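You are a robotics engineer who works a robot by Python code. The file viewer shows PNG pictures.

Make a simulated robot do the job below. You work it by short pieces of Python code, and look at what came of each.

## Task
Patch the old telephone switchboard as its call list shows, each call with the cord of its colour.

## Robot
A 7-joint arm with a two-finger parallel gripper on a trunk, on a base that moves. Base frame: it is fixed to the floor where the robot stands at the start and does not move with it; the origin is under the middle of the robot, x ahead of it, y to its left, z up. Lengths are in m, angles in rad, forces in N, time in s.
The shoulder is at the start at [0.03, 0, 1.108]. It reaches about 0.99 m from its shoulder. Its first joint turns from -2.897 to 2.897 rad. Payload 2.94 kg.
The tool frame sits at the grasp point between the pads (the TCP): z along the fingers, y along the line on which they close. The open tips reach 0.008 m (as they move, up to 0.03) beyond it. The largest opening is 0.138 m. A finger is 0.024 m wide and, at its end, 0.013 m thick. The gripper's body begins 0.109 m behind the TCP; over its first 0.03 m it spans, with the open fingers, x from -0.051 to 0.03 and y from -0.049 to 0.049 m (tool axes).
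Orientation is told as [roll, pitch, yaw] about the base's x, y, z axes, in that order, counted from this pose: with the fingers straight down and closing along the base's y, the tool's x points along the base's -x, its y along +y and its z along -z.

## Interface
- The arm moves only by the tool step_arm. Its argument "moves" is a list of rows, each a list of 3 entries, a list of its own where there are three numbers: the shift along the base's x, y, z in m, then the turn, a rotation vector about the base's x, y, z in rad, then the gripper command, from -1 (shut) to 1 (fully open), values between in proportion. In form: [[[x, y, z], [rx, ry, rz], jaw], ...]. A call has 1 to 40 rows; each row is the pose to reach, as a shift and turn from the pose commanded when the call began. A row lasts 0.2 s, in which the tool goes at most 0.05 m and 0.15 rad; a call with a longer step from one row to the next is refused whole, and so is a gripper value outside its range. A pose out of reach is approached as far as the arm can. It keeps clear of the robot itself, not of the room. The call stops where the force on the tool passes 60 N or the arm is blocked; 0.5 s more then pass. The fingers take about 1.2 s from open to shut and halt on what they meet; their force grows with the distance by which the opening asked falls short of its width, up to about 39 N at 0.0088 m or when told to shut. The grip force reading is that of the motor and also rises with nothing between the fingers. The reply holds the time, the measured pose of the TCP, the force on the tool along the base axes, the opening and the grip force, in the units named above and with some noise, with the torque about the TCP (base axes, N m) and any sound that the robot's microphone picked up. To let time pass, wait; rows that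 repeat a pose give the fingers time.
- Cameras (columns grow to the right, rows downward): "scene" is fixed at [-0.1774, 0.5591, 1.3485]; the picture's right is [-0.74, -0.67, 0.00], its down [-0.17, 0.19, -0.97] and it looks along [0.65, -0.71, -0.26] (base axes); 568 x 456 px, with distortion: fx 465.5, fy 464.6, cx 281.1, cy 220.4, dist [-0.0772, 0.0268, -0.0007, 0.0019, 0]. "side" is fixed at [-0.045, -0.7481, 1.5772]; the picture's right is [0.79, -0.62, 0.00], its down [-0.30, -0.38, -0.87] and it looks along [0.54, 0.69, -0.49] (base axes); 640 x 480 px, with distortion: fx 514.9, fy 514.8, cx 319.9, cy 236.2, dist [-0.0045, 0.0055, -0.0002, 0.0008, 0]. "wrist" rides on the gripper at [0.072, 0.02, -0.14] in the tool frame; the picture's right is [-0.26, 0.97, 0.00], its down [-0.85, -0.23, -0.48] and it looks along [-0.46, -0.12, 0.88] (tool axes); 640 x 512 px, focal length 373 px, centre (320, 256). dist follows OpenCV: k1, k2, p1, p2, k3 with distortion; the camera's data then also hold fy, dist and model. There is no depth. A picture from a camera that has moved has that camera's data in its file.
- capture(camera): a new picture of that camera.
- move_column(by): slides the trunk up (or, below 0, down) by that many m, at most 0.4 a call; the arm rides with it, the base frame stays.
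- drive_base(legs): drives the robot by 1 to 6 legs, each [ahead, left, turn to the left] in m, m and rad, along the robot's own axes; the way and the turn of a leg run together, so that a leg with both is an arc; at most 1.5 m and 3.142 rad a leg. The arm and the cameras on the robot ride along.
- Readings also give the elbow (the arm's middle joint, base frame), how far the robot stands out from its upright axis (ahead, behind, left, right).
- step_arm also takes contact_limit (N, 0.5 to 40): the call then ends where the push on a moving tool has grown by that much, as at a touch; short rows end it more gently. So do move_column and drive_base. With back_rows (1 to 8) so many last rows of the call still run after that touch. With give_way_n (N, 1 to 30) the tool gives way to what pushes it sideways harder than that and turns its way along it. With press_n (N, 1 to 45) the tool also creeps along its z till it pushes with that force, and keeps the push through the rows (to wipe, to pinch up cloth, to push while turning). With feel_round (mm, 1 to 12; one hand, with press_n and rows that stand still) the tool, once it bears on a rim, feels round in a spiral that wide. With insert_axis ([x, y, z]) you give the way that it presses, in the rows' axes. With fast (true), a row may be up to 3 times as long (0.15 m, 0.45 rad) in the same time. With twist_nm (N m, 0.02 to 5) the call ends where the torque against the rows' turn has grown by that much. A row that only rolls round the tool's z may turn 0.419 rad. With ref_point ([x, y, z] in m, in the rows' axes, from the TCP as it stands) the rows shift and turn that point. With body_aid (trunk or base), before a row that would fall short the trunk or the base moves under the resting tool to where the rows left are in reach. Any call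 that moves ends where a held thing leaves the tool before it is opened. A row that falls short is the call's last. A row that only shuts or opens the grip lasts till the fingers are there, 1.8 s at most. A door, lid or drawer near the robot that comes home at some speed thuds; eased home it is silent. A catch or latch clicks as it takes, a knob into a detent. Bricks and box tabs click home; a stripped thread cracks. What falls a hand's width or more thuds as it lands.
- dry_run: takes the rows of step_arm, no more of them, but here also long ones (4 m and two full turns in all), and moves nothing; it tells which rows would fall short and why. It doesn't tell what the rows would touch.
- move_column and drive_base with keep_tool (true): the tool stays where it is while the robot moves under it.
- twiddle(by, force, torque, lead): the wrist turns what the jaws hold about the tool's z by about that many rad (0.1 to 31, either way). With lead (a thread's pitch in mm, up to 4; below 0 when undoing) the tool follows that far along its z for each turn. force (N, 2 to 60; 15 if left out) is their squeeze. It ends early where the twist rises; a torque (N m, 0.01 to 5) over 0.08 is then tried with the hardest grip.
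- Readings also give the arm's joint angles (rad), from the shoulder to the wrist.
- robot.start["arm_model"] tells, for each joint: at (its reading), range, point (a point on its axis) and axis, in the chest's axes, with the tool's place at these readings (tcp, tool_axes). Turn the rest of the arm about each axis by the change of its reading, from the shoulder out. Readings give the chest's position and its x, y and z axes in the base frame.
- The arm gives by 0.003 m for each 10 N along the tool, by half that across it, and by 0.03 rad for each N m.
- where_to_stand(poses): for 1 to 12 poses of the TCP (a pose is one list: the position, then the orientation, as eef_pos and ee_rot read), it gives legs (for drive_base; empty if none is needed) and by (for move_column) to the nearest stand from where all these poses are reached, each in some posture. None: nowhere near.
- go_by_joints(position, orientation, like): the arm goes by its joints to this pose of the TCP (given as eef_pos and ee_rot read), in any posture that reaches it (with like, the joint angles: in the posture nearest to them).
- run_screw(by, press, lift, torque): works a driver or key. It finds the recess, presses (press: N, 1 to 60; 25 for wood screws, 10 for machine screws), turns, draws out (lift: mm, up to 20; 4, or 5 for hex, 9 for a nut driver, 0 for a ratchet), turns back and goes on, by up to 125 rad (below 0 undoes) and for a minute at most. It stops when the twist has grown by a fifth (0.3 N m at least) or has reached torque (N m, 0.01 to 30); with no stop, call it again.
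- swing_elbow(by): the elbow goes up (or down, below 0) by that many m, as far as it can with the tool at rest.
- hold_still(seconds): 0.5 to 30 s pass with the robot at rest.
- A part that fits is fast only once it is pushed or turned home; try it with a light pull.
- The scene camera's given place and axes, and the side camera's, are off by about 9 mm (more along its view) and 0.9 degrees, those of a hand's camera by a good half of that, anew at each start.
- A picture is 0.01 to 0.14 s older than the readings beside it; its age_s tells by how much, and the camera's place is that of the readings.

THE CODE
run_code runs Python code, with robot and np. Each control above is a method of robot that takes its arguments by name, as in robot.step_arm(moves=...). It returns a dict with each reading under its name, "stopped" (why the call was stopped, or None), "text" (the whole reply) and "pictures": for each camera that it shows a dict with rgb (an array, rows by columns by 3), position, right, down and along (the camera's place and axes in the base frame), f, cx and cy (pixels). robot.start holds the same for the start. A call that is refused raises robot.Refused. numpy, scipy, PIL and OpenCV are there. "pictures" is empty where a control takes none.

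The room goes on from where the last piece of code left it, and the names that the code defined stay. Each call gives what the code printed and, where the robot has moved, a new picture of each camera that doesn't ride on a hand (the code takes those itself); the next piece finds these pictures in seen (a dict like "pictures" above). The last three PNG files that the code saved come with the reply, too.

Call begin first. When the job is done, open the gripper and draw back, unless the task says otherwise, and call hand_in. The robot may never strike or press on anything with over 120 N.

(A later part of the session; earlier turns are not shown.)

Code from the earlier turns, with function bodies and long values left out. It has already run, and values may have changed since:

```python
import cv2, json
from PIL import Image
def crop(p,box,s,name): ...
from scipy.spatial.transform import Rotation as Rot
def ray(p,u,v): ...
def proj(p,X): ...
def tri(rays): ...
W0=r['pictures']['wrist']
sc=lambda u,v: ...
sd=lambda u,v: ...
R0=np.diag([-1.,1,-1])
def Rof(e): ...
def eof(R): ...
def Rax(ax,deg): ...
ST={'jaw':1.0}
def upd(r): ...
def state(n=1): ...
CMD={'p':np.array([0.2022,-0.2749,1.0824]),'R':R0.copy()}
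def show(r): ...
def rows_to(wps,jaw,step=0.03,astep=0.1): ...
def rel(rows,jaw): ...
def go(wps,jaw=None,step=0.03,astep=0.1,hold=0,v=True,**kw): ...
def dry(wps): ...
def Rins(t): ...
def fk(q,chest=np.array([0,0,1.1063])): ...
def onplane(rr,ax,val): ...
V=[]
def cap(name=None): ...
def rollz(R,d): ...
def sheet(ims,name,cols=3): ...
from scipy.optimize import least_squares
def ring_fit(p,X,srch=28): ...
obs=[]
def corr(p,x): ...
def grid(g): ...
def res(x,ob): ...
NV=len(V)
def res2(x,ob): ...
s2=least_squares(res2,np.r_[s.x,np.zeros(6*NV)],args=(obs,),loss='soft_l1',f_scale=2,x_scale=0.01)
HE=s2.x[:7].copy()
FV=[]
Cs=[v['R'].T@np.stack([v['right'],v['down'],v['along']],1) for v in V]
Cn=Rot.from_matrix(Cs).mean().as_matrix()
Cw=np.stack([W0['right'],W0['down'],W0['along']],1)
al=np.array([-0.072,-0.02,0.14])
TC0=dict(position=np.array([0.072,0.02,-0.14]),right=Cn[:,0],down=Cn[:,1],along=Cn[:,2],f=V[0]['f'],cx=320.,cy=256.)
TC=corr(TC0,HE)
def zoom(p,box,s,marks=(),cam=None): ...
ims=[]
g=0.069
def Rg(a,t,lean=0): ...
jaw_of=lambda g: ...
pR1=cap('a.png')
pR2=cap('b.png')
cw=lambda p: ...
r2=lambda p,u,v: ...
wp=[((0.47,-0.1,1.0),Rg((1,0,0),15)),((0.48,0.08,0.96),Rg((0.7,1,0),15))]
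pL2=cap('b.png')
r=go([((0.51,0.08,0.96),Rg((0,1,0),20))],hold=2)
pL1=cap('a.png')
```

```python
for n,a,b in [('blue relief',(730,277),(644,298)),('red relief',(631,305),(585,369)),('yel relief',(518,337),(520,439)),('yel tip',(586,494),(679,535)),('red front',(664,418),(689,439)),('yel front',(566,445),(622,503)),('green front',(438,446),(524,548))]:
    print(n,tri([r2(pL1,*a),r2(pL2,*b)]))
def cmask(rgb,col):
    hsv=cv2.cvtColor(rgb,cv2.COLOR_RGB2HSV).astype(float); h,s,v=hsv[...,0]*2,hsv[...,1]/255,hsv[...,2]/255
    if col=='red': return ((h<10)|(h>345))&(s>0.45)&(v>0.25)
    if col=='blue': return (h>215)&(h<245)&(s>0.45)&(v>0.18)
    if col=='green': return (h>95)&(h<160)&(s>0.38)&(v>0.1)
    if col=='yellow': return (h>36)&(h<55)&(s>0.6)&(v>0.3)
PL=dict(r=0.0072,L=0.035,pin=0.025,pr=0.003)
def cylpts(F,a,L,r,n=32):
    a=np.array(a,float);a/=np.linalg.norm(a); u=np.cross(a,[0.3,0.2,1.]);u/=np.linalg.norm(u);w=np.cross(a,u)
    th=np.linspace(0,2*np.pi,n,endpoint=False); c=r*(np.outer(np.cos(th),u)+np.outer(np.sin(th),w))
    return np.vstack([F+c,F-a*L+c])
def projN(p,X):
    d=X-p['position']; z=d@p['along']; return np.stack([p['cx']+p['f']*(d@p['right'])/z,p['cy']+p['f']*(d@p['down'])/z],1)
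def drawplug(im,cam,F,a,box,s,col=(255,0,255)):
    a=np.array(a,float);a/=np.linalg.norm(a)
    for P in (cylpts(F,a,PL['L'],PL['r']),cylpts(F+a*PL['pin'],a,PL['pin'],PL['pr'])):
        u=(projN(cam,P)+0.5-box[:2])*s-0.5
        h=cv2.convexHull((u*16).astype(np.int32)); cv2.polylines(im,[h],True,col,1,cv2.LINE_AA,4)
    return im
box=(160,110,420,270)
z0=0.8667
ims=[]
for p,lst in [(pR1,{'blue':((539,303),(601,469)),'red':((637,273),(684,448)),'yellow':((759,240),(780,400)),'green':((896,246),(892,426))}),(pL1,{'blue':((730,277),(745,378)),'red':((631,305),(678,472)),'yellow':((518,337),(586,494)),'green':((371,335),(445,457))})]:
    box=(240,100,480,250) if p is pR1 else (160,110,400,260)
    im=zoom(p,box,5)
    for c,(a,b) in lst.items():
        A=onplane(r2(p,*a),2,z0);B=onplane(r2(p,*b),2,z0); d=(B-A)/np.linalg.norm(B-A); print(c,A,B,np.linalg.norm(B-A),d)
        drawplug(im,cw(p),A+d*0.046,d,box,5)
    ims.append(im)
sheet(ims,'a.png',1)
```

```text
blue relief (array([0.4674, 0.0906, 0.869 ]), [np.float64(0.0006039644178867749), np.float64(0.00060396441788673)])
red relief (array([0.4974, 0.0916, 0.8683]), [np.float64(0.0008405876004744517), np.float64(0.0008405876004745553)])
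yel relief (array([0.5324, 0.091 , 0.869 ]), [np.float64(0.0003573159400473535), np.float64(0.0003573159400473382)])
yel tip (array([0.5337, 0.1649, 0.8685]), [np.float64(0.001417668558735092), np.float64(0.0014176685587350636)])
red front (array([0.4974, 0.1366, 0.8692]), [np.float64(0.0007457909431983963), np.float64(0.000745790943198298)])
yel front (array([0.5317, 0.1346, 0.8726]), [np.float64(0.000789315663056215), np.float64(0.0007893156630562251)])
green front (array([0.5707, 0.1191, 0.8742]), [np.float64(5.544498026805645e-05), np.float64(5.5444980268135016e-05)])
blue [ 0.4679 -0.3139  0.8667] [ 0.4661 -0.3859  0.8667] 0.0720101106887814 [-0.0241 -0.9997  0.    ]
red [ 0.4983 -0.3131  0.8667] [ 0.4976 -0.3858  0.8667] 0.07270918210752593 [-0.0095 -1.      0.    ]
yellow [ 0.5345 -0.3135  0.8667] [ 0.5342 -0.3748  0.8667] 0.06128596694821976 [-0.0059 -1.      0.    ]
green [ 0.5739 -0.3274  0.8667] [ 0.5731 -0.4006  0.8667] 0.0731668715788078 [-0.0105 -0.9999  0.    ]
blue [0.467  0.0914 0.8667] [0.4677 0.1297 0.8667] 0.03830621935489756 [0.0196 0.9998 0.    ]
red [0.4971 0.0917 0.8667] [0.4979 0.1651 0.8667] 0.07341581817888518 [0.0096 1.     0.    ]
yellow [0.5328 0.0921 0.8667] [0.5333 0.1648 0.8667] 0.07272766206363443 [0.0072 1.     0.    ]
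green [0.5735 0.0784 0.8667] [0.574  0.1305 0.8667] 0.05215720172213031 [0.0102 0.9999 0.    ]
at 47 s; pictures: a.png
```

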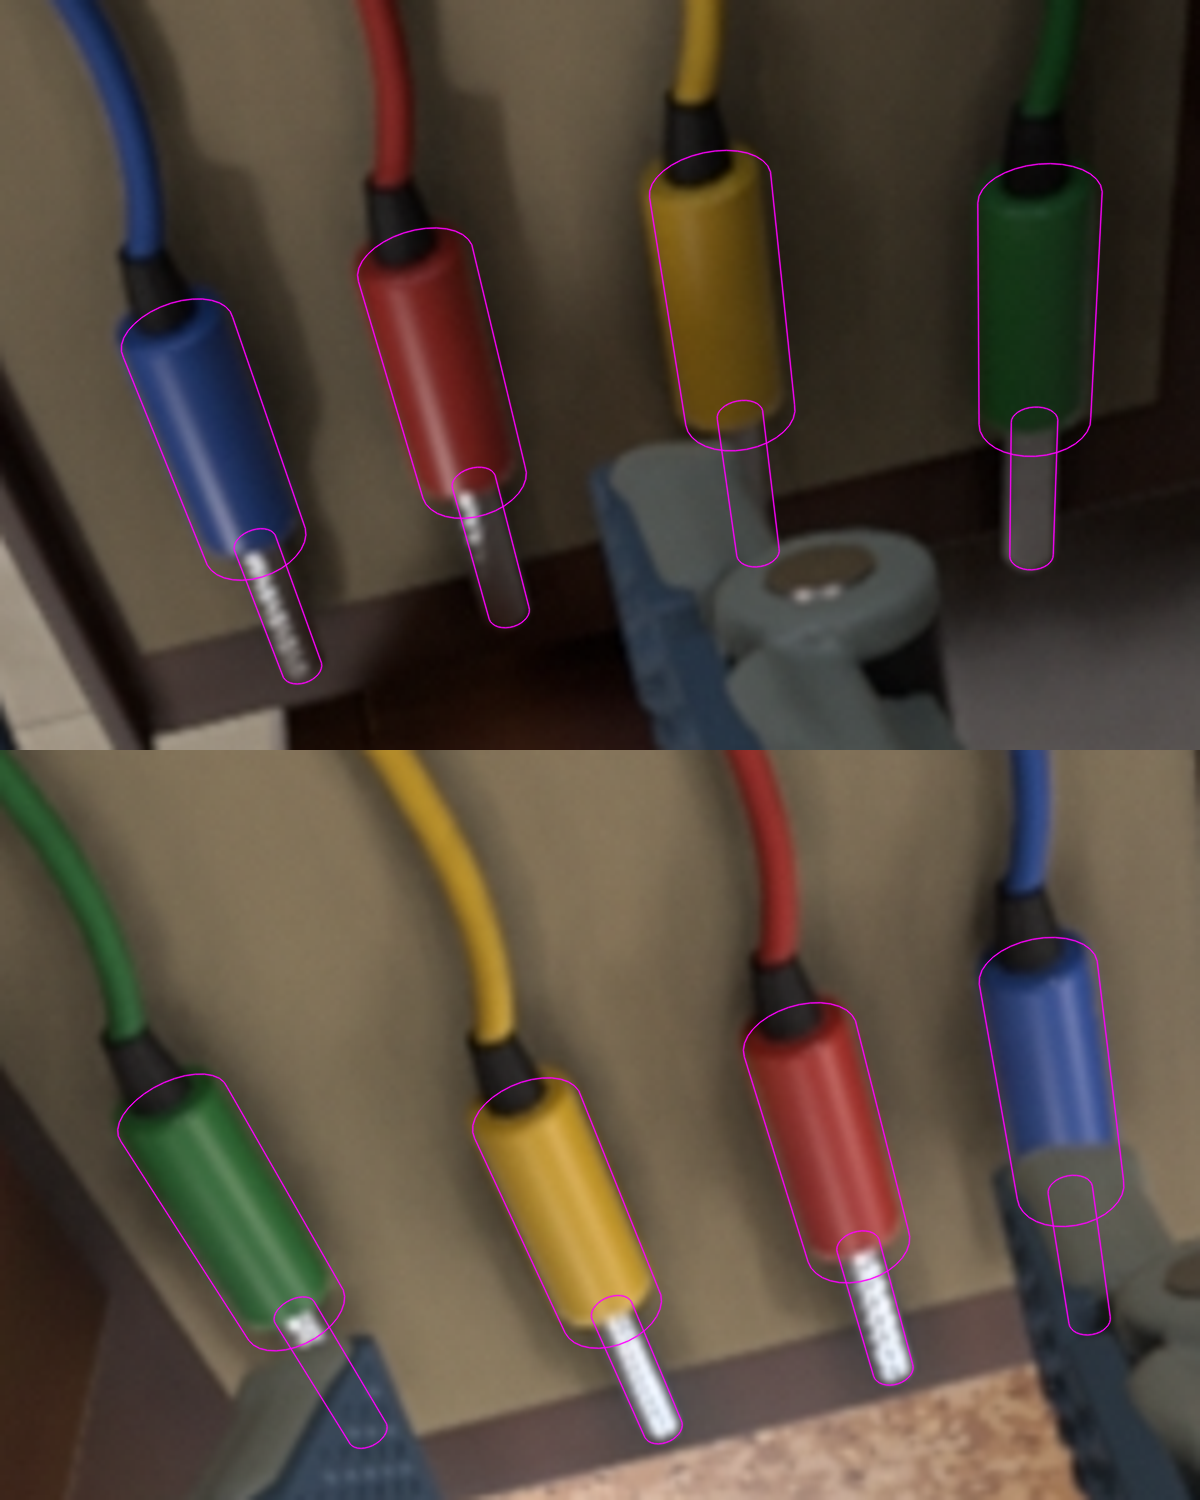

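```python
from scipy.optimize import minimize
PL=dict(r=0.007,L=0.032,pin=0.030,pr=0.0032)
def sdist(hull,pts):
    # signed distance (inside +) to convex hull
    h=hull[:,0,:].astype(float); e=np.roll(h,-1,0)-h; n=np.stack([-e[:,1],e[:,0]],1); l=np.linalg.norm(n,axis=1); k=l>1e-6; n=n[k]/l[k,None]; h=h[k]
    if ((h.mean(0)-h)*n).sum(1).mean()<0: n=-n
    return ((pts[:,None,:]-h[None])*n[None]).sum(2).min(1)
def fitplug(ps,col,F,a,z=None):
    F=np.array(F,float); a=np.array(a,float); data=[]
    for p in ps:
        cam=cw(p); m=cmask(p['rgb'],col); u=projN(cam,cylpts(F,a,PL['L'],PL['r'])); lo=np.maximum(u.min(0)-18,0).astype(int); hi=np.minimum(u.max(0)+18,[639,511]).astype(int)
        yy,xx=np.mgrid[lo[1]:hi[1],lo[0]:hi[0]]; pts=np.stack([xx.ravel(),yy.ravel()],1)
        v=p['rgb'].max(2)[pts[:,1],pts[:,0]]; w=np.where(m[pts[:,1],pts[:,0]],1.,-0.5)
        data.append((cam,pts,w))
    def un(x): return np.array([x[0],x[1],F[2] if z is not None or len(x)<4 else x[3]]),np.array([np.cos(x[2]*30),np.sin(x[2]*30),0])
    def cost(x):
        Fx,ax=un(x); c=0
        for cam,pts,w in data:
            h=cv2.convexHull(projN(cam,cylpts(Fx,ax,PL['L'],PL['r'],16)).astype(np.float32)); c-=(w/(1+np.exp(-np.clip(sdist(h,pts)/0.6,-30,30)))).sum()
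        return c
    x0=np.r_[F[:2],np.arctan2(a[1],a[0])/30]
    if z is None and len(ps)>1: x0=np.r_[x0,F[2]]
    s=minimize(cost,x0,method='Nelder-Mead',options=dict(initial_simplex=np.vstack([x0,x0+0.002*np.eye(len(x0))]),xatol=2e-5,fatol=0.05))
    return un(s.x)
T=22; ZG=0.0268; BACK=0.017
def pick_pose(F,a,t=T,back=BACK,lean=0,zg=ZG):
    R=Rg(a,t,lean); G=np.array(F)-np.array(a)*back
    return G-R[:,2]*zg,R
print(fitplug([pR1,pR2],'red',(0.4978,-0.3565,0.8667),(-0.005,-1,0)))
print(fitplug([pR1,pR2],'blue',(0.467,-0.3565,0.8667),(-0.005,-1,0)))
print(fitplug([pL1,pL2],'red',(0.4978,0.135,0.8667),(0.005,1,0)))
print(fitplug([pL1,pL2],'yellow',(0.533,0.135,0.8667),(0.005,1,0)))
F,a=np.array([0.4978,-0.3565,0.8667]),np.array([-0.005,-1,0])
P,R=pick_pose(F,a)
wp=[((0.48,0.0,1.0),Rg((1,0.5,0),15)),((0.48,-0.2,1.0),Rg((1,-0.7,0),15)),(P+[0,0,0.07],R)]
r=go(wp,jaw=jaw_of(0.05),hold=2);print(r['joint angles'],r['elbow'])
pa=cap()
r=go([(P+[0,0,0.025],R)],hold=2); pb=cap()
F,a=fitplug([pb],'red',F,a); print(F,a)
def showfit(p,F,a,s=5,w=90):
    c=proj(cw(p),F); box=(int(c[0]-w),int(c[1]-w),int(c[0]+w),int(c[1]+w)); return drawplug(zoom(p,box,s),cw(p),F,a,box,s)
sheet([showfit(pa,F,a),showfit(pb,F,a)],'a.png',2)
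```

```text
(array([ 0.4972, -0.3569,  0.8655]), array([ 0.0001, -1.    ,  0.    ]))
(array([ 0.4666, -0.3567,  0.8647]), array([-0.0124, -0.9999,  0.    ]))
(array([0.498 , 0.1344, 0.8693]), array([0.0267, 0.9996, 0.    ]))
(array([0.5321, 0.1327, 0.8706]), array([0.0048, 1.    , 0.    ]))
t 54.1 p [0.4972, -0.3289, 0.9637] e [  0.1 -21.9 -90.4] F [0.9, -0.5, -0.6] T [-0.02, -0.02, 0.01] gap 0.0505 gf 0.0 stop None
[0.307, 0.562, -0.195, 1.653, -0.337, 0.789, 1.333] [0.2374, -0.0723, 1.3958]
t 54.9 p [0.4991, -0.3299, 0.9185] e [  0.1 -21.9 -90.2] F [0.1, -0.6, 1.2] T [-0.05, -0.03, 0.01] gap 0.0505 gf 0.1 stop None
[ 0.4955 -0.355   0.8667] [-0.0062 -1.      0.    ]
at 55 s; pictures: scene, side, a.png
```

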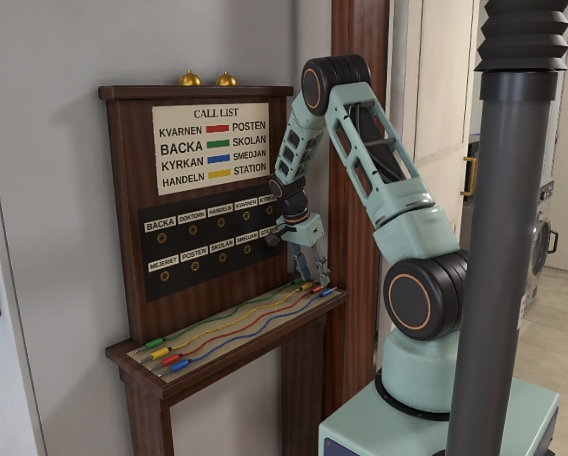

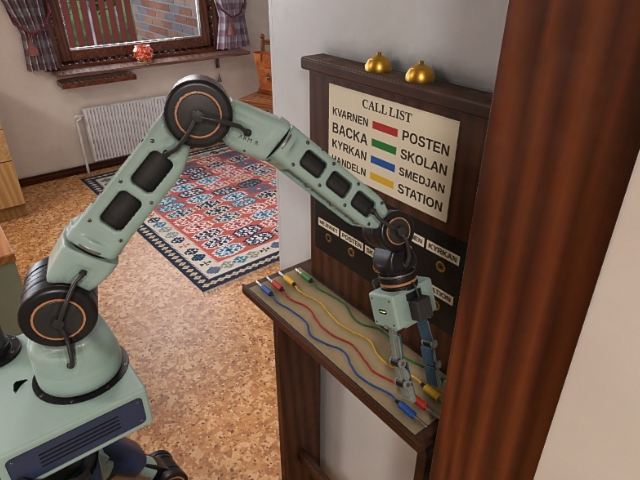

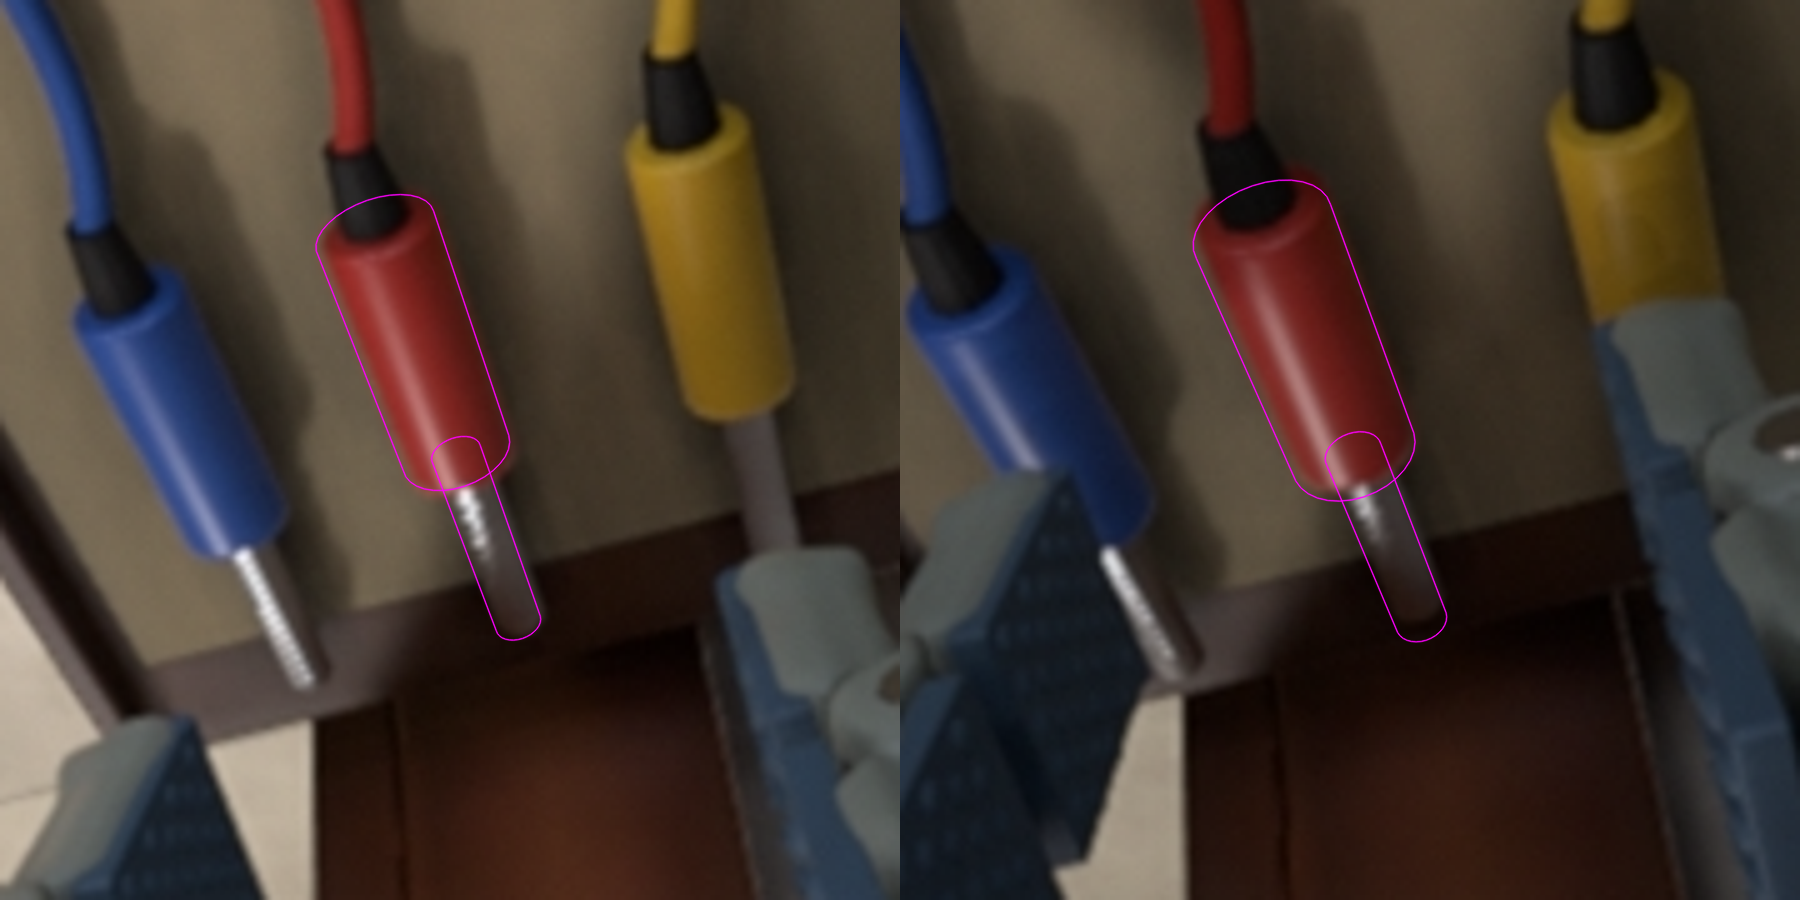

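```python
print(CMD['p'])
for i in range(4):
    r=upd(robot.hold_still(seconds=0.5)); p=robot.capture(camera='wrist')['pictures']['wrist']
    C=np.stack([p['right'],p['down'],p['along']],1); Rt=C@Cn.T
    print(r['eef_pos'],r['ee_rot'],'cam',p['position'],'tcp from cam',p['position']-Rt@[0.072,0.02,-0.14],eof(Rt),'fk',fk(r['joint angles'],np.array(r['chest position']))[0],r['force'])
for v in V:
    C=np.stack([v['right'],v['down'],v['along']],1); Rt=C@Cn.T
    print(1000*(v['tcp']-v['cmd'][0]),1000*(v['position']-Rt@[0.072,0.02,-0.14]-v['cmd'][0]),1000*(fk(v['q'],np.array(v['chest']))[0]-v['cmd'][0]))
```

```text
[ 0.4979 -0.3295  0.9165]
[0.4992, -0.3299, 0.9186] [0.002, -0.383, -1.574] cam [ 0.5185 -0.2105  1.0188] tcp from cam [ 0.4986 -0.3296  0.9158] [ 0.0031 -0.3834 -1.5734] fk [ 0.4978 -0.3294  0.9177] [-0.7, -0.1, 0.4]
[0.4993, -0.3299, 0.9187] [0.002, -0.383, -1.574] cam [ 0.5185 -0.2105  1.0189] tcp from cam [ 0.4986 -0.3296  0.9159] [ 0.0031 -0.3834 -1.5735] fk [ 0.4978 -0.3294  0.9177] [-0.4, 0.0, -0.9]
[0.4993, -0.3298, 0.9187] [0.002, -0.383, -1.574] cam [ 0.5185 -0.2104  1.0188] tcp from cam [ 0.4986 -0.3295  0.9158] [ 0.0031 -0.3834 -1.5734] fk [ 0.4978 -0.3294  0.9177] [-0.4, -0.2, 0.3]
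[0.4993, -0.3298, 0.9187] [0.002, -0.383, -1.574] cam [ 0.5185 -0.2104  1.0188] tcp from cam [ 0.4986 -0.3295  0.9158] [ 0.0031 -0.3834 -1.5734] fk [ 0.4978 -0.3294  0.9177] [-0.6, -0.9, 0.0]
[1.1 0.3 1.3] [ 1.4789 -0.8068  0.2037] [-0.0902 -0.6744 -1.6123]
[0.8 1.5 0.6] [ 0.7396 -0.0041 -0.9218] [ 0.1345  1.0666 -0.2374]
[0.8 1.  0.2] [ 1.0466 -0.0024 -1.3137] [ 0.2238  0.0147 -1.1107]
[0.3 2.1 1.7] [-0.1022  0.3935  0.6645] [0.7103 1.4216 1.261 ]
[ 0.3 -0.1 -0.3] [ 1.5553  0.7557 -1.1917] [ 1.2195  1.311  -0.3935]
[1.  0.2 0.1] [ 0.1531  0.0893 -0.4293] [1.1074 0.5418 0.6163]
[-0.3  0.8  1. ] [0.7978 0.7574 0.6119] [-0.5432  0.4825  0.5548]
[0.2 1.  1.2] [0.7099 0.0538 1.386 ] [0.1273 0.2487 1.308 ]
[-0.3 -0.4  0.6] [ 0.4201 -1.3736  1.9297] [-0.163  -0.8181  1.0764]
[ 1.3 -0.9  1.5] [ 0.7109 -1.5234  1.4295] [0.3396 0.0835 1.122 ]
[ 0.9 -0.6  1.3] [ 0.1949 -1.192   1.2138] [-0.3565  0.248   1.221 ]
[ 0.8 -0.6  1.3] [ 0.1949 -1.192   1.2138] [-0.3565  0.248   1.221 ]
[ 0.9 -0.6  1.3] [ 0.1949 -1.192   1.2138] [-0.3565  0.248   1.221 ]
[ 0.9 -0.6  1.3] [ 0.1949 -1.192   1.2138] [-0.3565  0.248   1.221 ]
[-1.6 -0.7  2.8] [1.3642 0.3998 2.2392] [-0.3657  1.17    2.2877]
[-0.2  0.4  2.2] [ 1.2765 -0.971   0.8174] [-0.3029 -0.0259  1.0474]
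[-0.1  0.1  1.6] [ 0.4386 -0.6208  1.8863] [-1.3071  0.0273  1.4168]
[-0.9 -1.4  1.5] [ 0.0096  0.0232 -0.9612] [-0.9215  0.1357  1.1115]
[-0.7352  0.5607  2.1515] [0.3389 0.5705 0.0521] [-0.3206  1.4975  1.0749]
[ 1.1648 -0.4393  1.9515] [ 0.5003 -0.1213 -0.8224] [-0.2739  0.0263  1.1942]
at 57 s; pictures: scene, side
```

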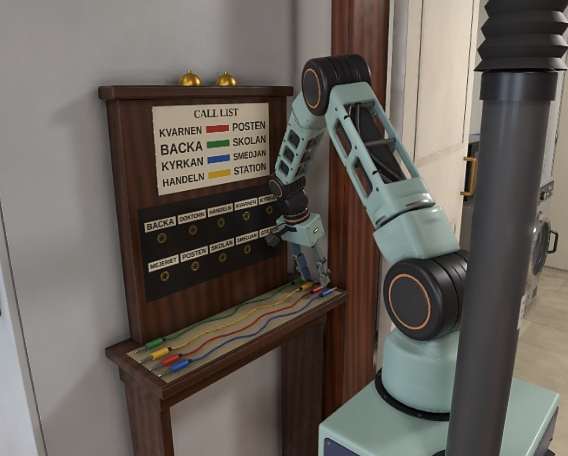

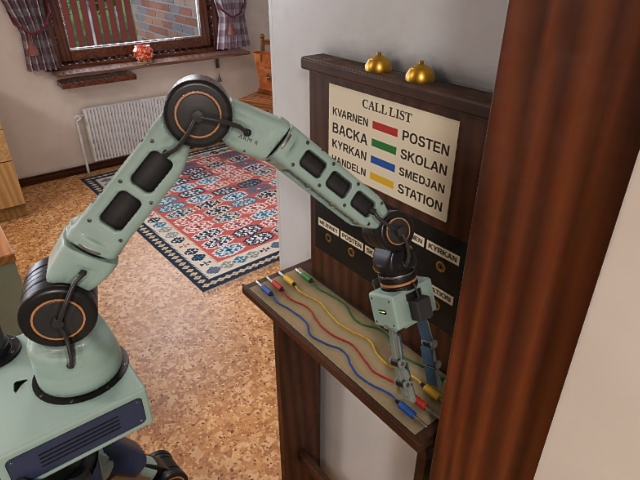

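```python
def camat(P,R,tc):
    return dict(position=P+R@tc['position'],right=R@tc['right'],down=R@tc['down'],along=R@tc['along'],f=tc['f'],cx=320.,cy=256.)
def poses_of(v):
    C=np.stack([v['right'],v['down'],v['along']],1); Rt=C@Cn.T; U,_,Vt=np.linalg.svd(Rt); Rt=U@Vt
    f=fk(v['q'],np.array(v['chest'])); U,_,Vt=np.linalg.svd(f[1])
    d=dict(cmd=v['cmd'],meas=(v['tcp'],v['R']),cam=(v['position']-Rt@[0.072,0.02,-0.14],Rt),fk=(f[0],U@Vt))
    d['avg']=(np.mean([d[k][0] for k in ('meas','cam','fk')],0),Rot.from_matrix([d[k][1] for k in ('meas','cam','fk')]).mean().as_matrix())
    d['avg4']=(np.mean([d[k][0] for k in ('meas','cam','fk','cmd')],0),Rot.from_matrix([d[k][1] for k in ('meas','cam','fk','cmd')]).mean().as_matrix())
    return d
PO=[poses_of(v) for v in V[:NV]]
sol={}
for k in PO[0]:
    def res3(x):
        Jg=grid(x[7:13]); tc=corr(TC0,x[:7]); out=[]
        for i,n,pts,c in obs: out+=list(proj(camat(*PO[i][k],tc),Jg[n])-c)
        return np.array(out+list(x[:3]/0.005*0.5)+list(x[3:6]/0.009*0.5)+[x[6]/0.001*0.5])
    s3=least_squares(res3,s2.x[:13],x_scale=0.01); sol[k]=s3.x; print(k,np.std(s3.fun[:-7]).round(3),s3.x,corr(TC0,s3.x[:7])['position'])
```

```text
cmd 0.723 [ 0.007  -0.0025  0.0051  0.0052  0.0064  0.0087 -0.0003  0.5979 -0.1113  1.0358 -0.0099  0.08    0.085 ] [ 0.0699  0.0267 -0.1344]
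meas 0.874 [ 0.0066 -0.0022  0.004   0.0039  0.0081  0.004   0.0003  0.5976 -0.1106  1.0375 -0.0043  0.08    0.0851] [ 0.0703  0.0264 -0.1354]
cam 0.956 [ 0.0071 -0.0006  0.0043  0.0077  0.0095  0.0045  0.001   0.5976 -0.1108  1.0377 -0.0023  0.0796  0.0845] [ 0.0687  0.0264 -0.1359]
fk 0.954 [ 0.0039 -0.0022  0.0051  0.0025  0.0203  0.0018 -0.0005  0.5971 -0.1107  1.0373  0.0039  0.0796  0.0843] [ 0.0705  0.0236 -0.1344]
avg 0.592 [ 0.0059 -0.0017  0.0045  0.0047  0.0126  0.0034  0.0002  0.5975 -0.1107  1.0375 -0.0009  0.0797  0.0846] [ 0.0698  0.0255 -0.1352]
avg4 0.462 [ 0.0061 -0.0019  0.0046  0.0048  0.0111  0.0048  0.0001  0.5975 -0.1109  1.0371 -0.0032  0.0798  0.0847] [ 0.0699  0.0258 -0.135 ]
at 57 s; pictures: none, as the robot has not moved
```

```python
TC=corr(TC0,sol['avg4'][:7]); J=grid(sol['avg4'][7:13])
def est(v): return poses_of(v)['avg4']
cw=lambda v: camat(*est(v),TC)
ims=[]
for p in FV[1:3]:
    g=p['gap']/2
    ims.append(zoom(p,(230,180,370,300),6,[(x,y,z) for x in (0.012,-0.012) for y in (g,-g) for z in (-0.005,0.01,0.029)],TC))
sheet(ims,'b.png',2)
print(fitplug([pR1,pR2,pa,pb],'red',F,a))
for p in (pa,pb): print(fitplug([p],'red',F,a), est(p)[0]-p['cmd'][0])
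F,a=fitplug([pa,pb],'red',F,a,z=0.8667);print(F,a)
P,R=pick_pose(F,a)
r=go([(P+[0.0005,0,0.016],R)],jaw=jaw_of(0.021),hold=3)
pc=cap(); Image.fromarray(zoom(pc,(200,120,440,320),5)).save('a.png')
```

```text
(array([ 0.4951, -0.3557,  0.8668]), array([ 0.0028, -1.    ,  0.    ]))
(array([ 0.4951, -0.3562,  0.8667]), array([ 0.0091, -1.    ,  0.    ])) [-0.0002  0.0007  0.0008]
(array([ 0.4946, -0.3557,  0.8667]), array([-0.0016, -1.    ,  0.    ])) [ 0.0003 -0.0001  0.0006]
[ 0.4949 -0.356   0.8667] [ 0.0049 -1.      0.    ]
t 57.8 p [0.4963, -0.3289, 0.9099] e [  0.1 -22.  -89.8] F [-0.4, 0.1, -1.4] T [-0.03, 0.0, -0.02] gap 0.0204 gf 0.1 stop None
at 58 s; pictures: scene, side, b.png, a.png
```

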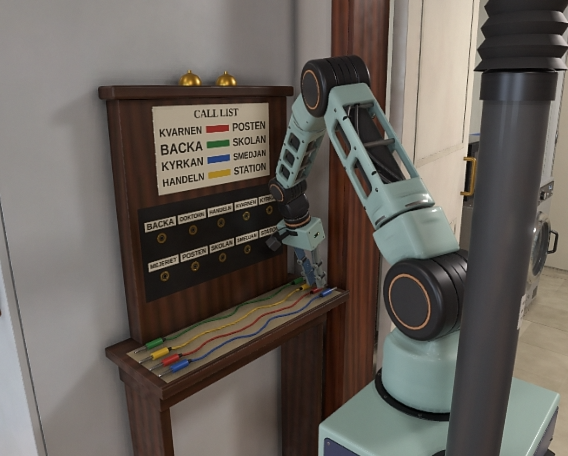

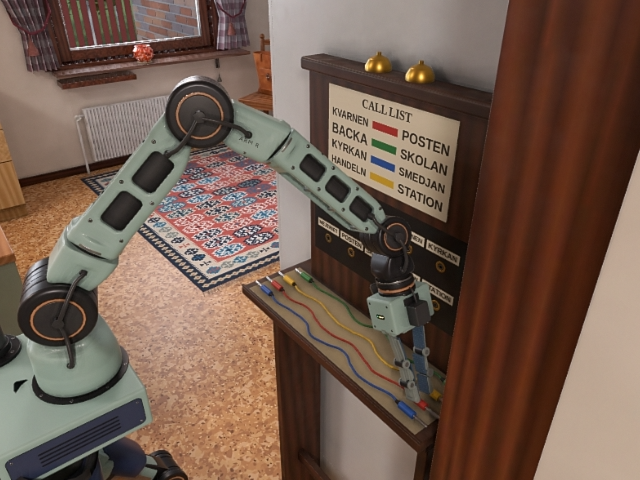

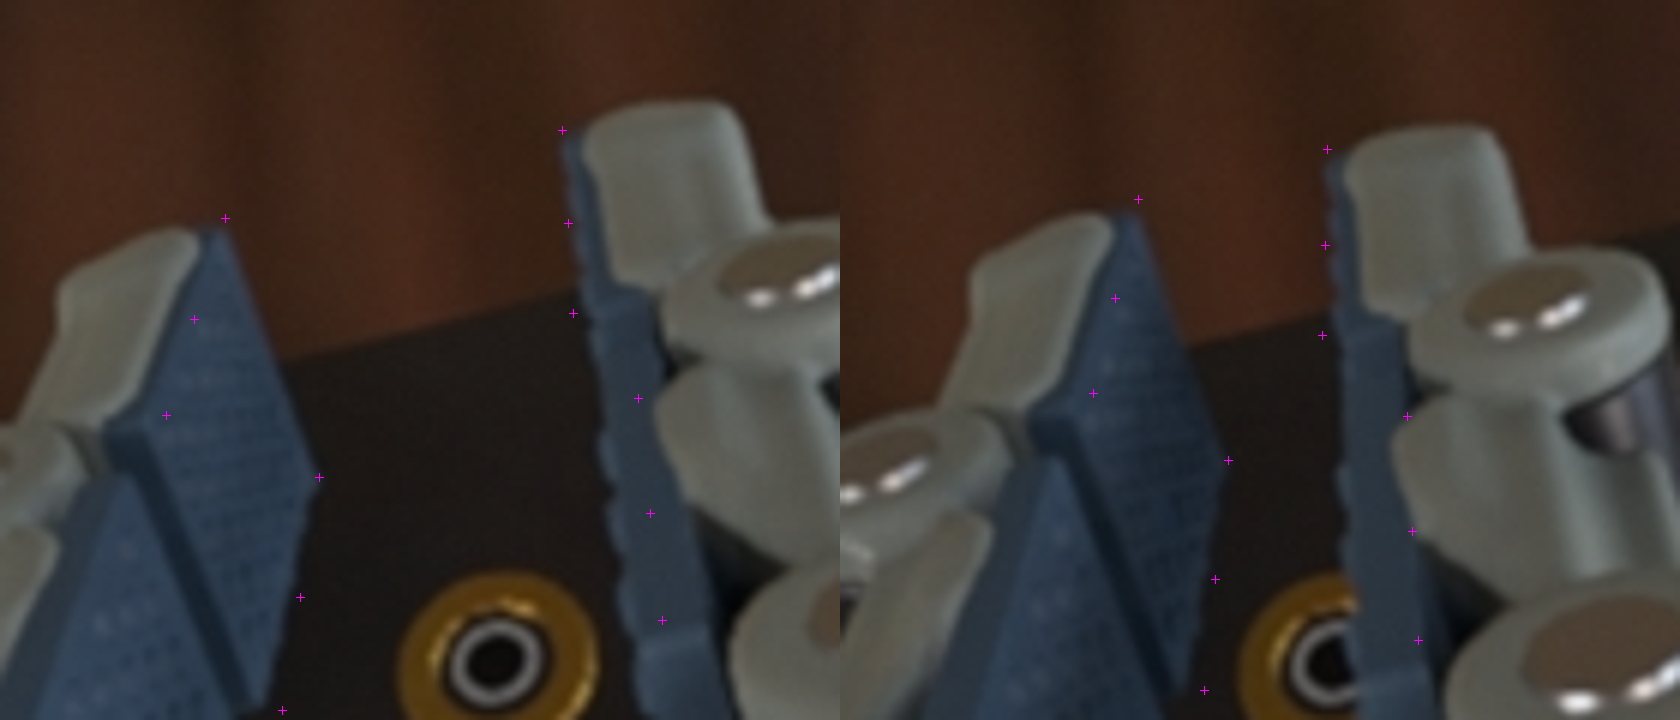

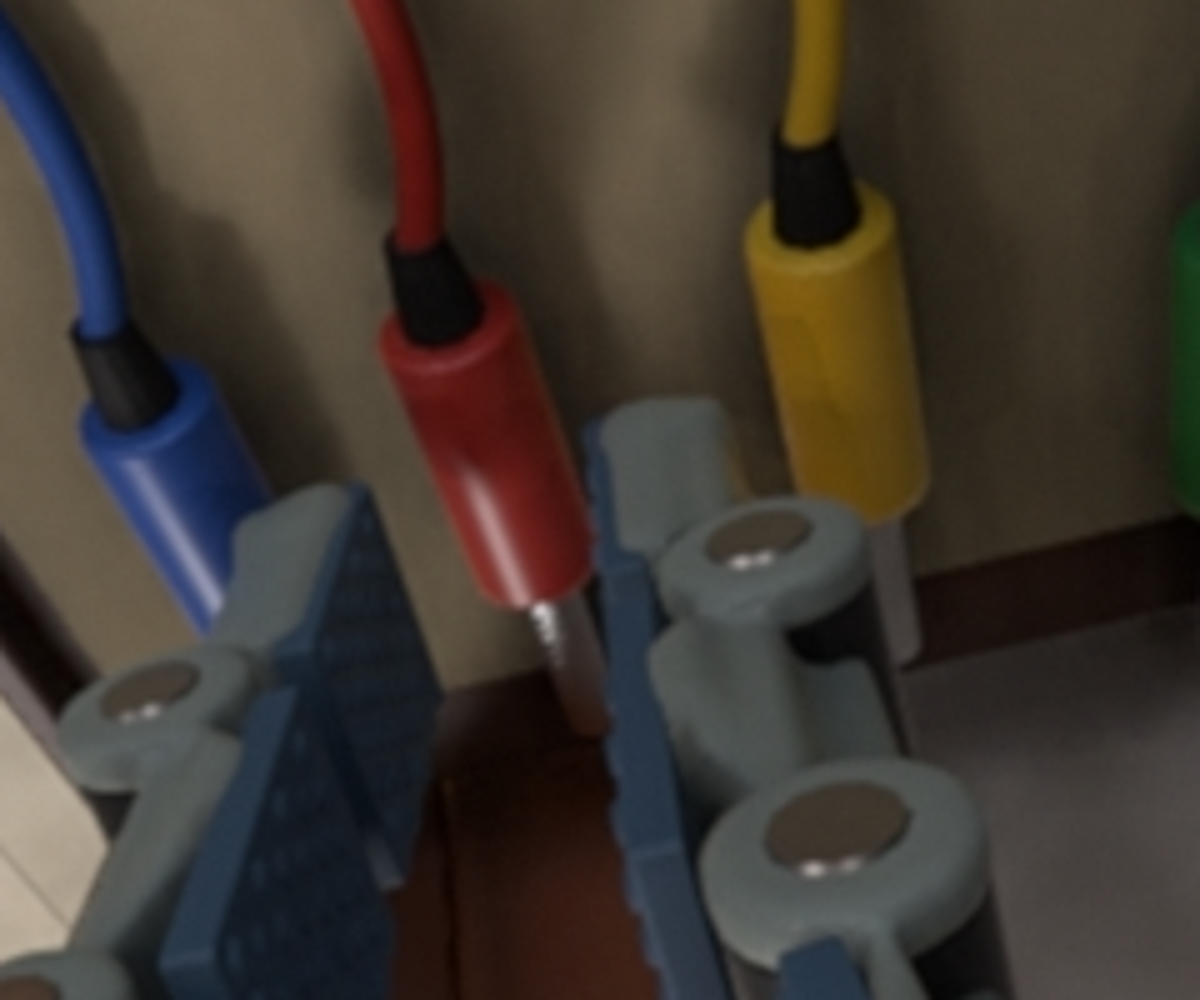

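```python
def cap(name=None,gain=0.0):
    p=robot.capture(camera='wrist')['pictures']['wrist']; p['tcp']=ST['p'].copy(); p['R']=ST['R'].copy(); p['cmd']=(CMD['p'].copy(),CMD['R'].copy()); p['q']=ST['r']['joint angles'];p['chest']=ST['r']['chest position']; p['gap']=ST['r']['finger_gap']
    if gain:
        Pa,Ra=poses_of(p)['avg']; CMD['p']=CMD['p']+gain*(Pa-CMD['p']); CMD['R']=Rot.from_rotvec(gain*Rot.from_matrix(Ra@CMD['R'].T).as_rotvec()).as_matrix()@CMD['R']; p['cmd']=(CMD['p'].copy(),CMD['R'].copy())
    V.append(p)
    if name: Image.fromarray(p['rgb']).resize((1280,1024),Image.BICUBIC).save(name)
    return p
P1=CMD['p']+[0,0,-0.016]
print(P1)
r=go([(P1+[0,0,0.005],R)],step=0.004,contact_limit=3)
if not r['stopped']:
    r=go([(P1+[0,0,-0.004],R)],step=0.001,contact_limit=3)
r=upd(robot.hold_still(seconds=0.5));show(r)
pd=cap(); print(poses_of(pd)['avg'][0]); Image.fromarray(zoom(pd,(200,120,440,320),5)).save('a.png')
```

```text
[ 0.4953 -0.329   0.8915]
t 58.8 p [0.4947, -0.3291, 0.8974] e [  0.1 -22.  -89.9] F [-0.1, 0.9, 0.7] T [-0.01, 0.02, -0.01] gap 0.0204 gf 0.0 stop None
!! time_s: 61.4
eef_pos: [0.4945, -0.3298, 0.8922]
ee_rot: [0.001, -0.384, -1.567]
force: [-0.2, -0.2, 0.9]
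torque: [0.01, 0.01, 0.0]
finger_gap: 0.0204
grip_force: 0.1
joint angles: [0.291, 0.674, -0.222, 1.707, -0.353, 0.628, 1.384]
elbow: [0.2675, -0.0777, 1.3659]
joints allow a turn about the tool's z of: [2.618, -4.887]
trunk travel left (down, up): [-0.328, 0.126]
robot x, y, heading: [0.0021, -0.0023, 0.006]
stands out: [0.543, 0.283, 0.283, 0.351]
chest position: [-0.0004, 0.0003, 1.1076]
chest axes: [[1.0, 0.0, 0.0], [0.0, 1.0, 0.0], [0.0, 0.0, 1.0]]
stopped in row 10: the force on the tool changed by as much as was asked; the commanded pose now lies on the row's line, as far along as the tool got
t 61.4 p [0.4945, -0.3298, 0.8922] e [  0.1 -22.  -89.8] F [-0.2, -0.2, 0.9] T [0.01, 0.01, 0.0] gap 0.0204 gf 0.1 stop stopped in row 10: the force on the tool changed by as much as was asked; the commanded pose now lies on the row's line, as far along as the tool got
t 61.9 p [0.4945, -0.3298, 0.8922] e [  0.1 -22.  -89.8] F [-0.1, 0.4, 0.6] T [-0.01, -0.01, 0.0] gap 0.0204 gf 0.0 stop None
[ 0.4947 -0.3292  0.8915]
at 62 s; pictures: scene, side, a.png
```

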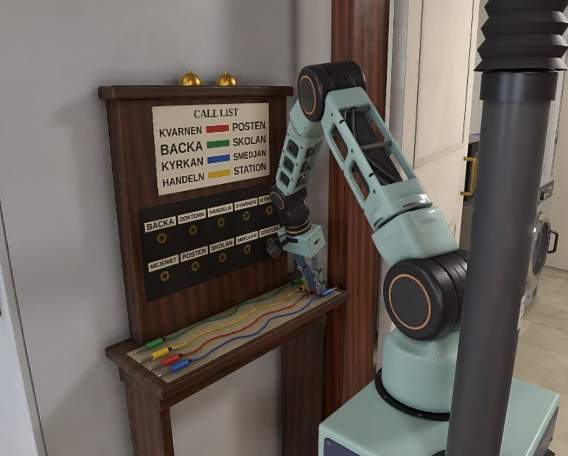

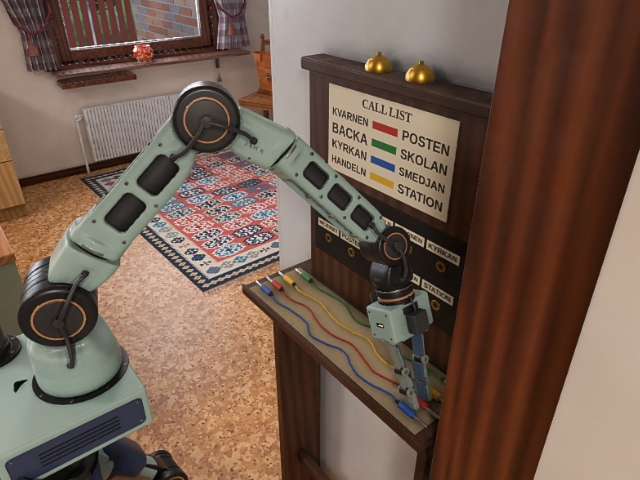

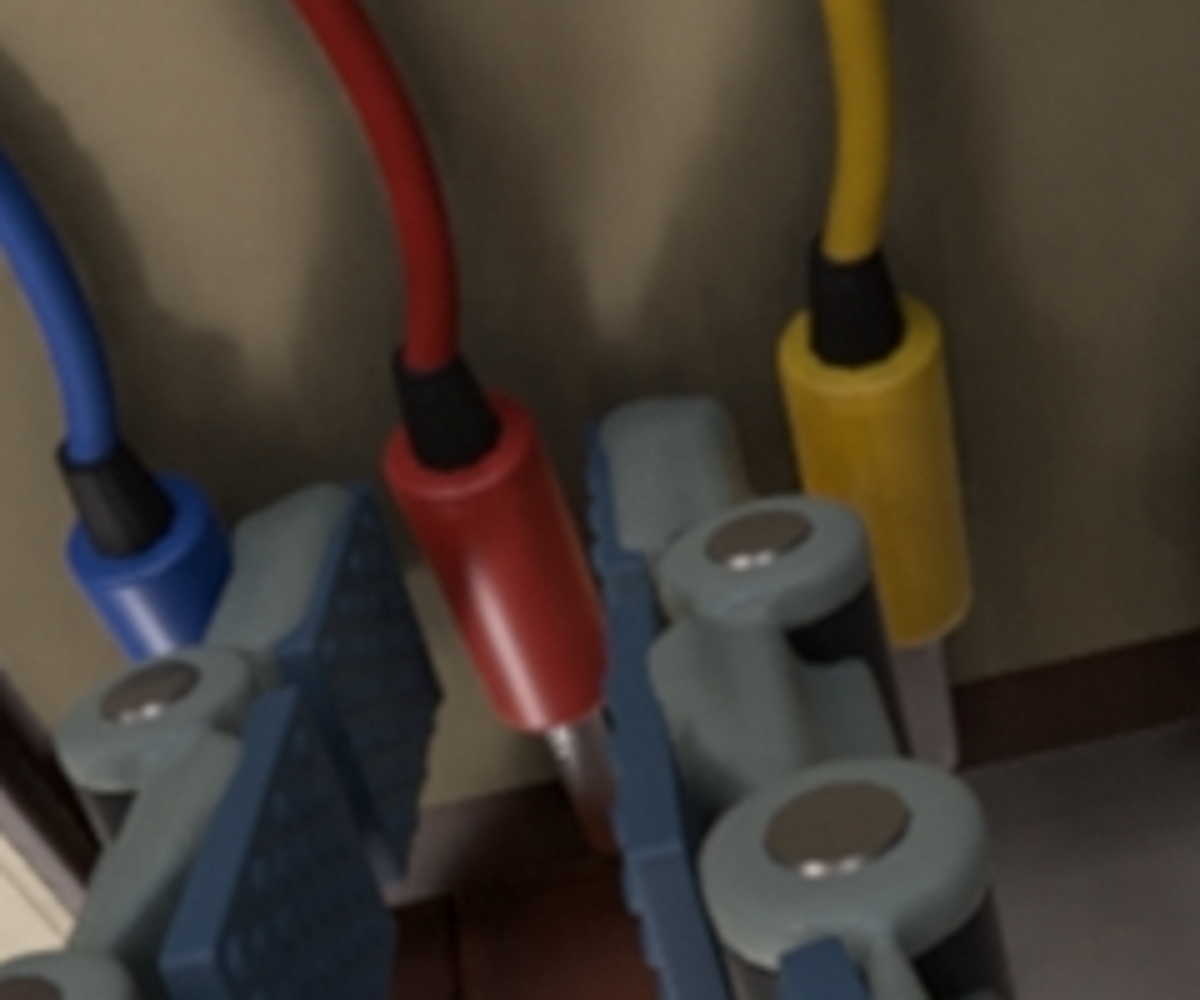

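```python
CMD['p'],CMD['R']=poses_of(pd)['avg']; CMD['p']=CMD['p']-[0,0,0.0003]
r=go([(CMD['p']+[0,0,0.0002],CMD['R'])],jaw=-1,hold=4)
pe=cap(); Pgr,Rgr=est(pe); print(Pgr)
r=go([(CMD['p']+[0,0.005,0.04],CMD['R'])],step=0.01,hold=2)
pf=cap()
def plugoverlay(p,Ft,at,box=(220,150,400,330),s=5): return drawplug(zoom(p,box,s),TC,Ft,at,box,s)
Ft=Rgr.T@(np.array([Pgr[0],F[1],0.8667])-Pgr); at=Rgr.T@np.array([0,-1,0.]); Ft[1]=0; at[1]=0; print(Ft,at)
sheet([plugoverlay(pe,Ft,at),plugoverlay(pf,Ft,at)],'a.png',2)
```

```text
t 63.5 p [0.4945, -0.3298, 0.8921] e [  0.1 -22.  -89.8] F [-0.1, 0.0, 0.9] T [-0.01, 0.01, -0.01] gap 0.0141 gf 38.6 stop None
[ 0.4947 -0.3292  0.8914]
t 64.9 p [0.4943, -0.3244, 0.9323] e [  0.1 -22.  -89.9] F [0.4, -0.5, 0.1] T [0.01, -0.01, 0.02] gap 0.0141 gf 38.4 stop None
[-0.0156  0.      0.033 ] [-0.9271  0.      0.3747]
at 65 s; pictures: scene, side, a.png
```

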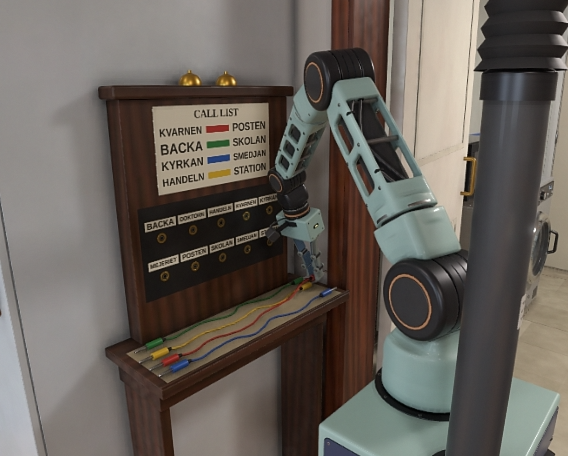

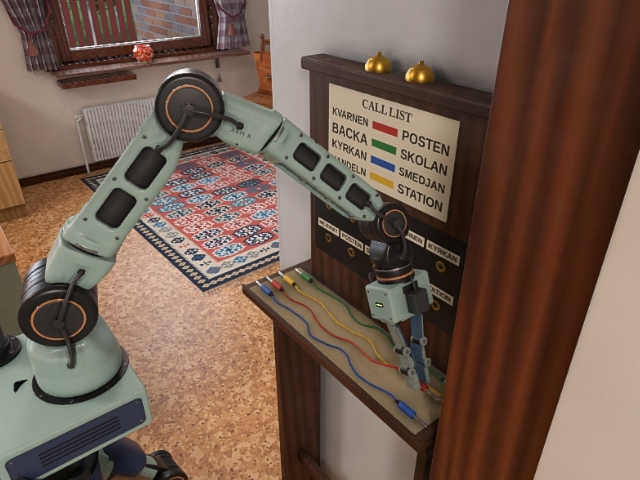

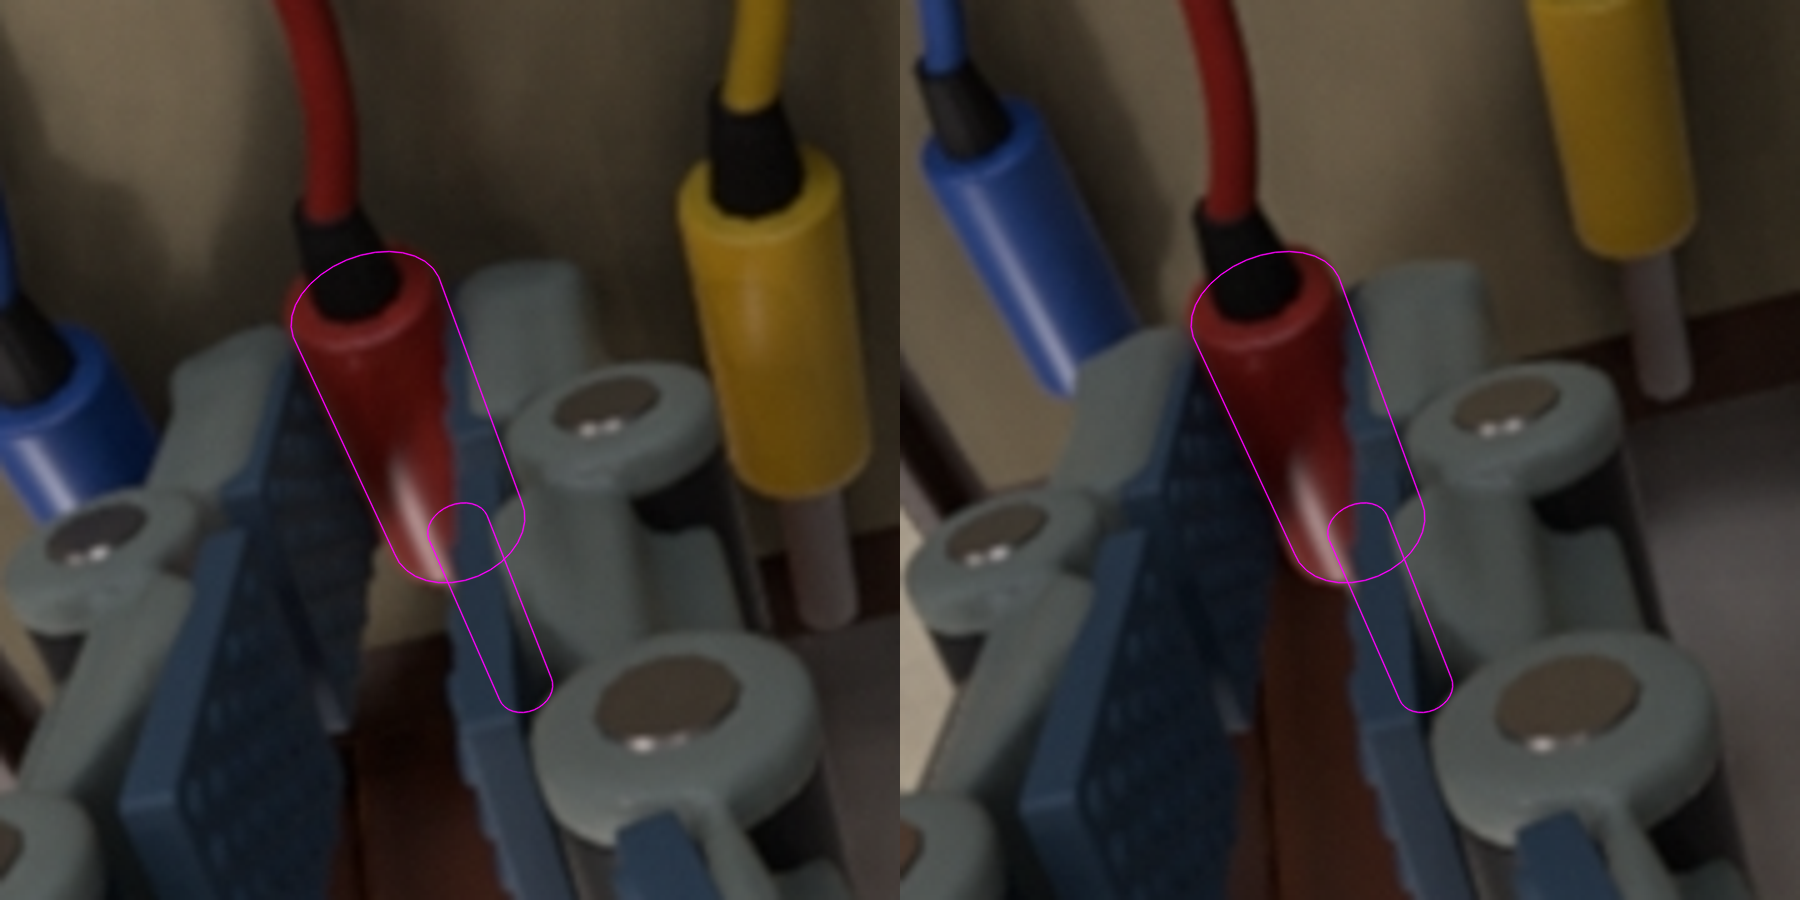

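```python
NRM=np.array([1,-0.004,0.]);NRM/=np.linalg.norm(NRM)
def ins_pose(n,Ft,at,stand):
    t=np.degrees(np.arctan2(at[2],-at[0])); R=Rg(NRM,t)
    return J[n]-NRM*(PL['pin']+stand)-R@Ft,R
Pi,Ri=ins_pose('POSTEN',Ft,at,0.02); print(Pi)
wp=[((0.495,-0.29,1.0),CMD['R']),((0.50,-0.18,1.03),Rg((1,-0.8,0),22)),(Pi-[0.01,0.03,0],Ri),(Pi,Ri)]
dry(wp)
r=go(wp,step=0.015,astep=0.07,hold=2)
pg=cap('a.png',gain=0.5)
```

```text
[ 0.521  -0.0308  1.0194]
every row is in reach
t 71.8 p [0.5206, -0.0302, 1.0198] e [  0.2 -22.2  -0.3] F [0.4, -0.9, 0.1] T [0.01, 0.01, 0.01] gap 0.0141 gf 38.6 stop None
at 72 s; pictures: scene, side, a.png
```

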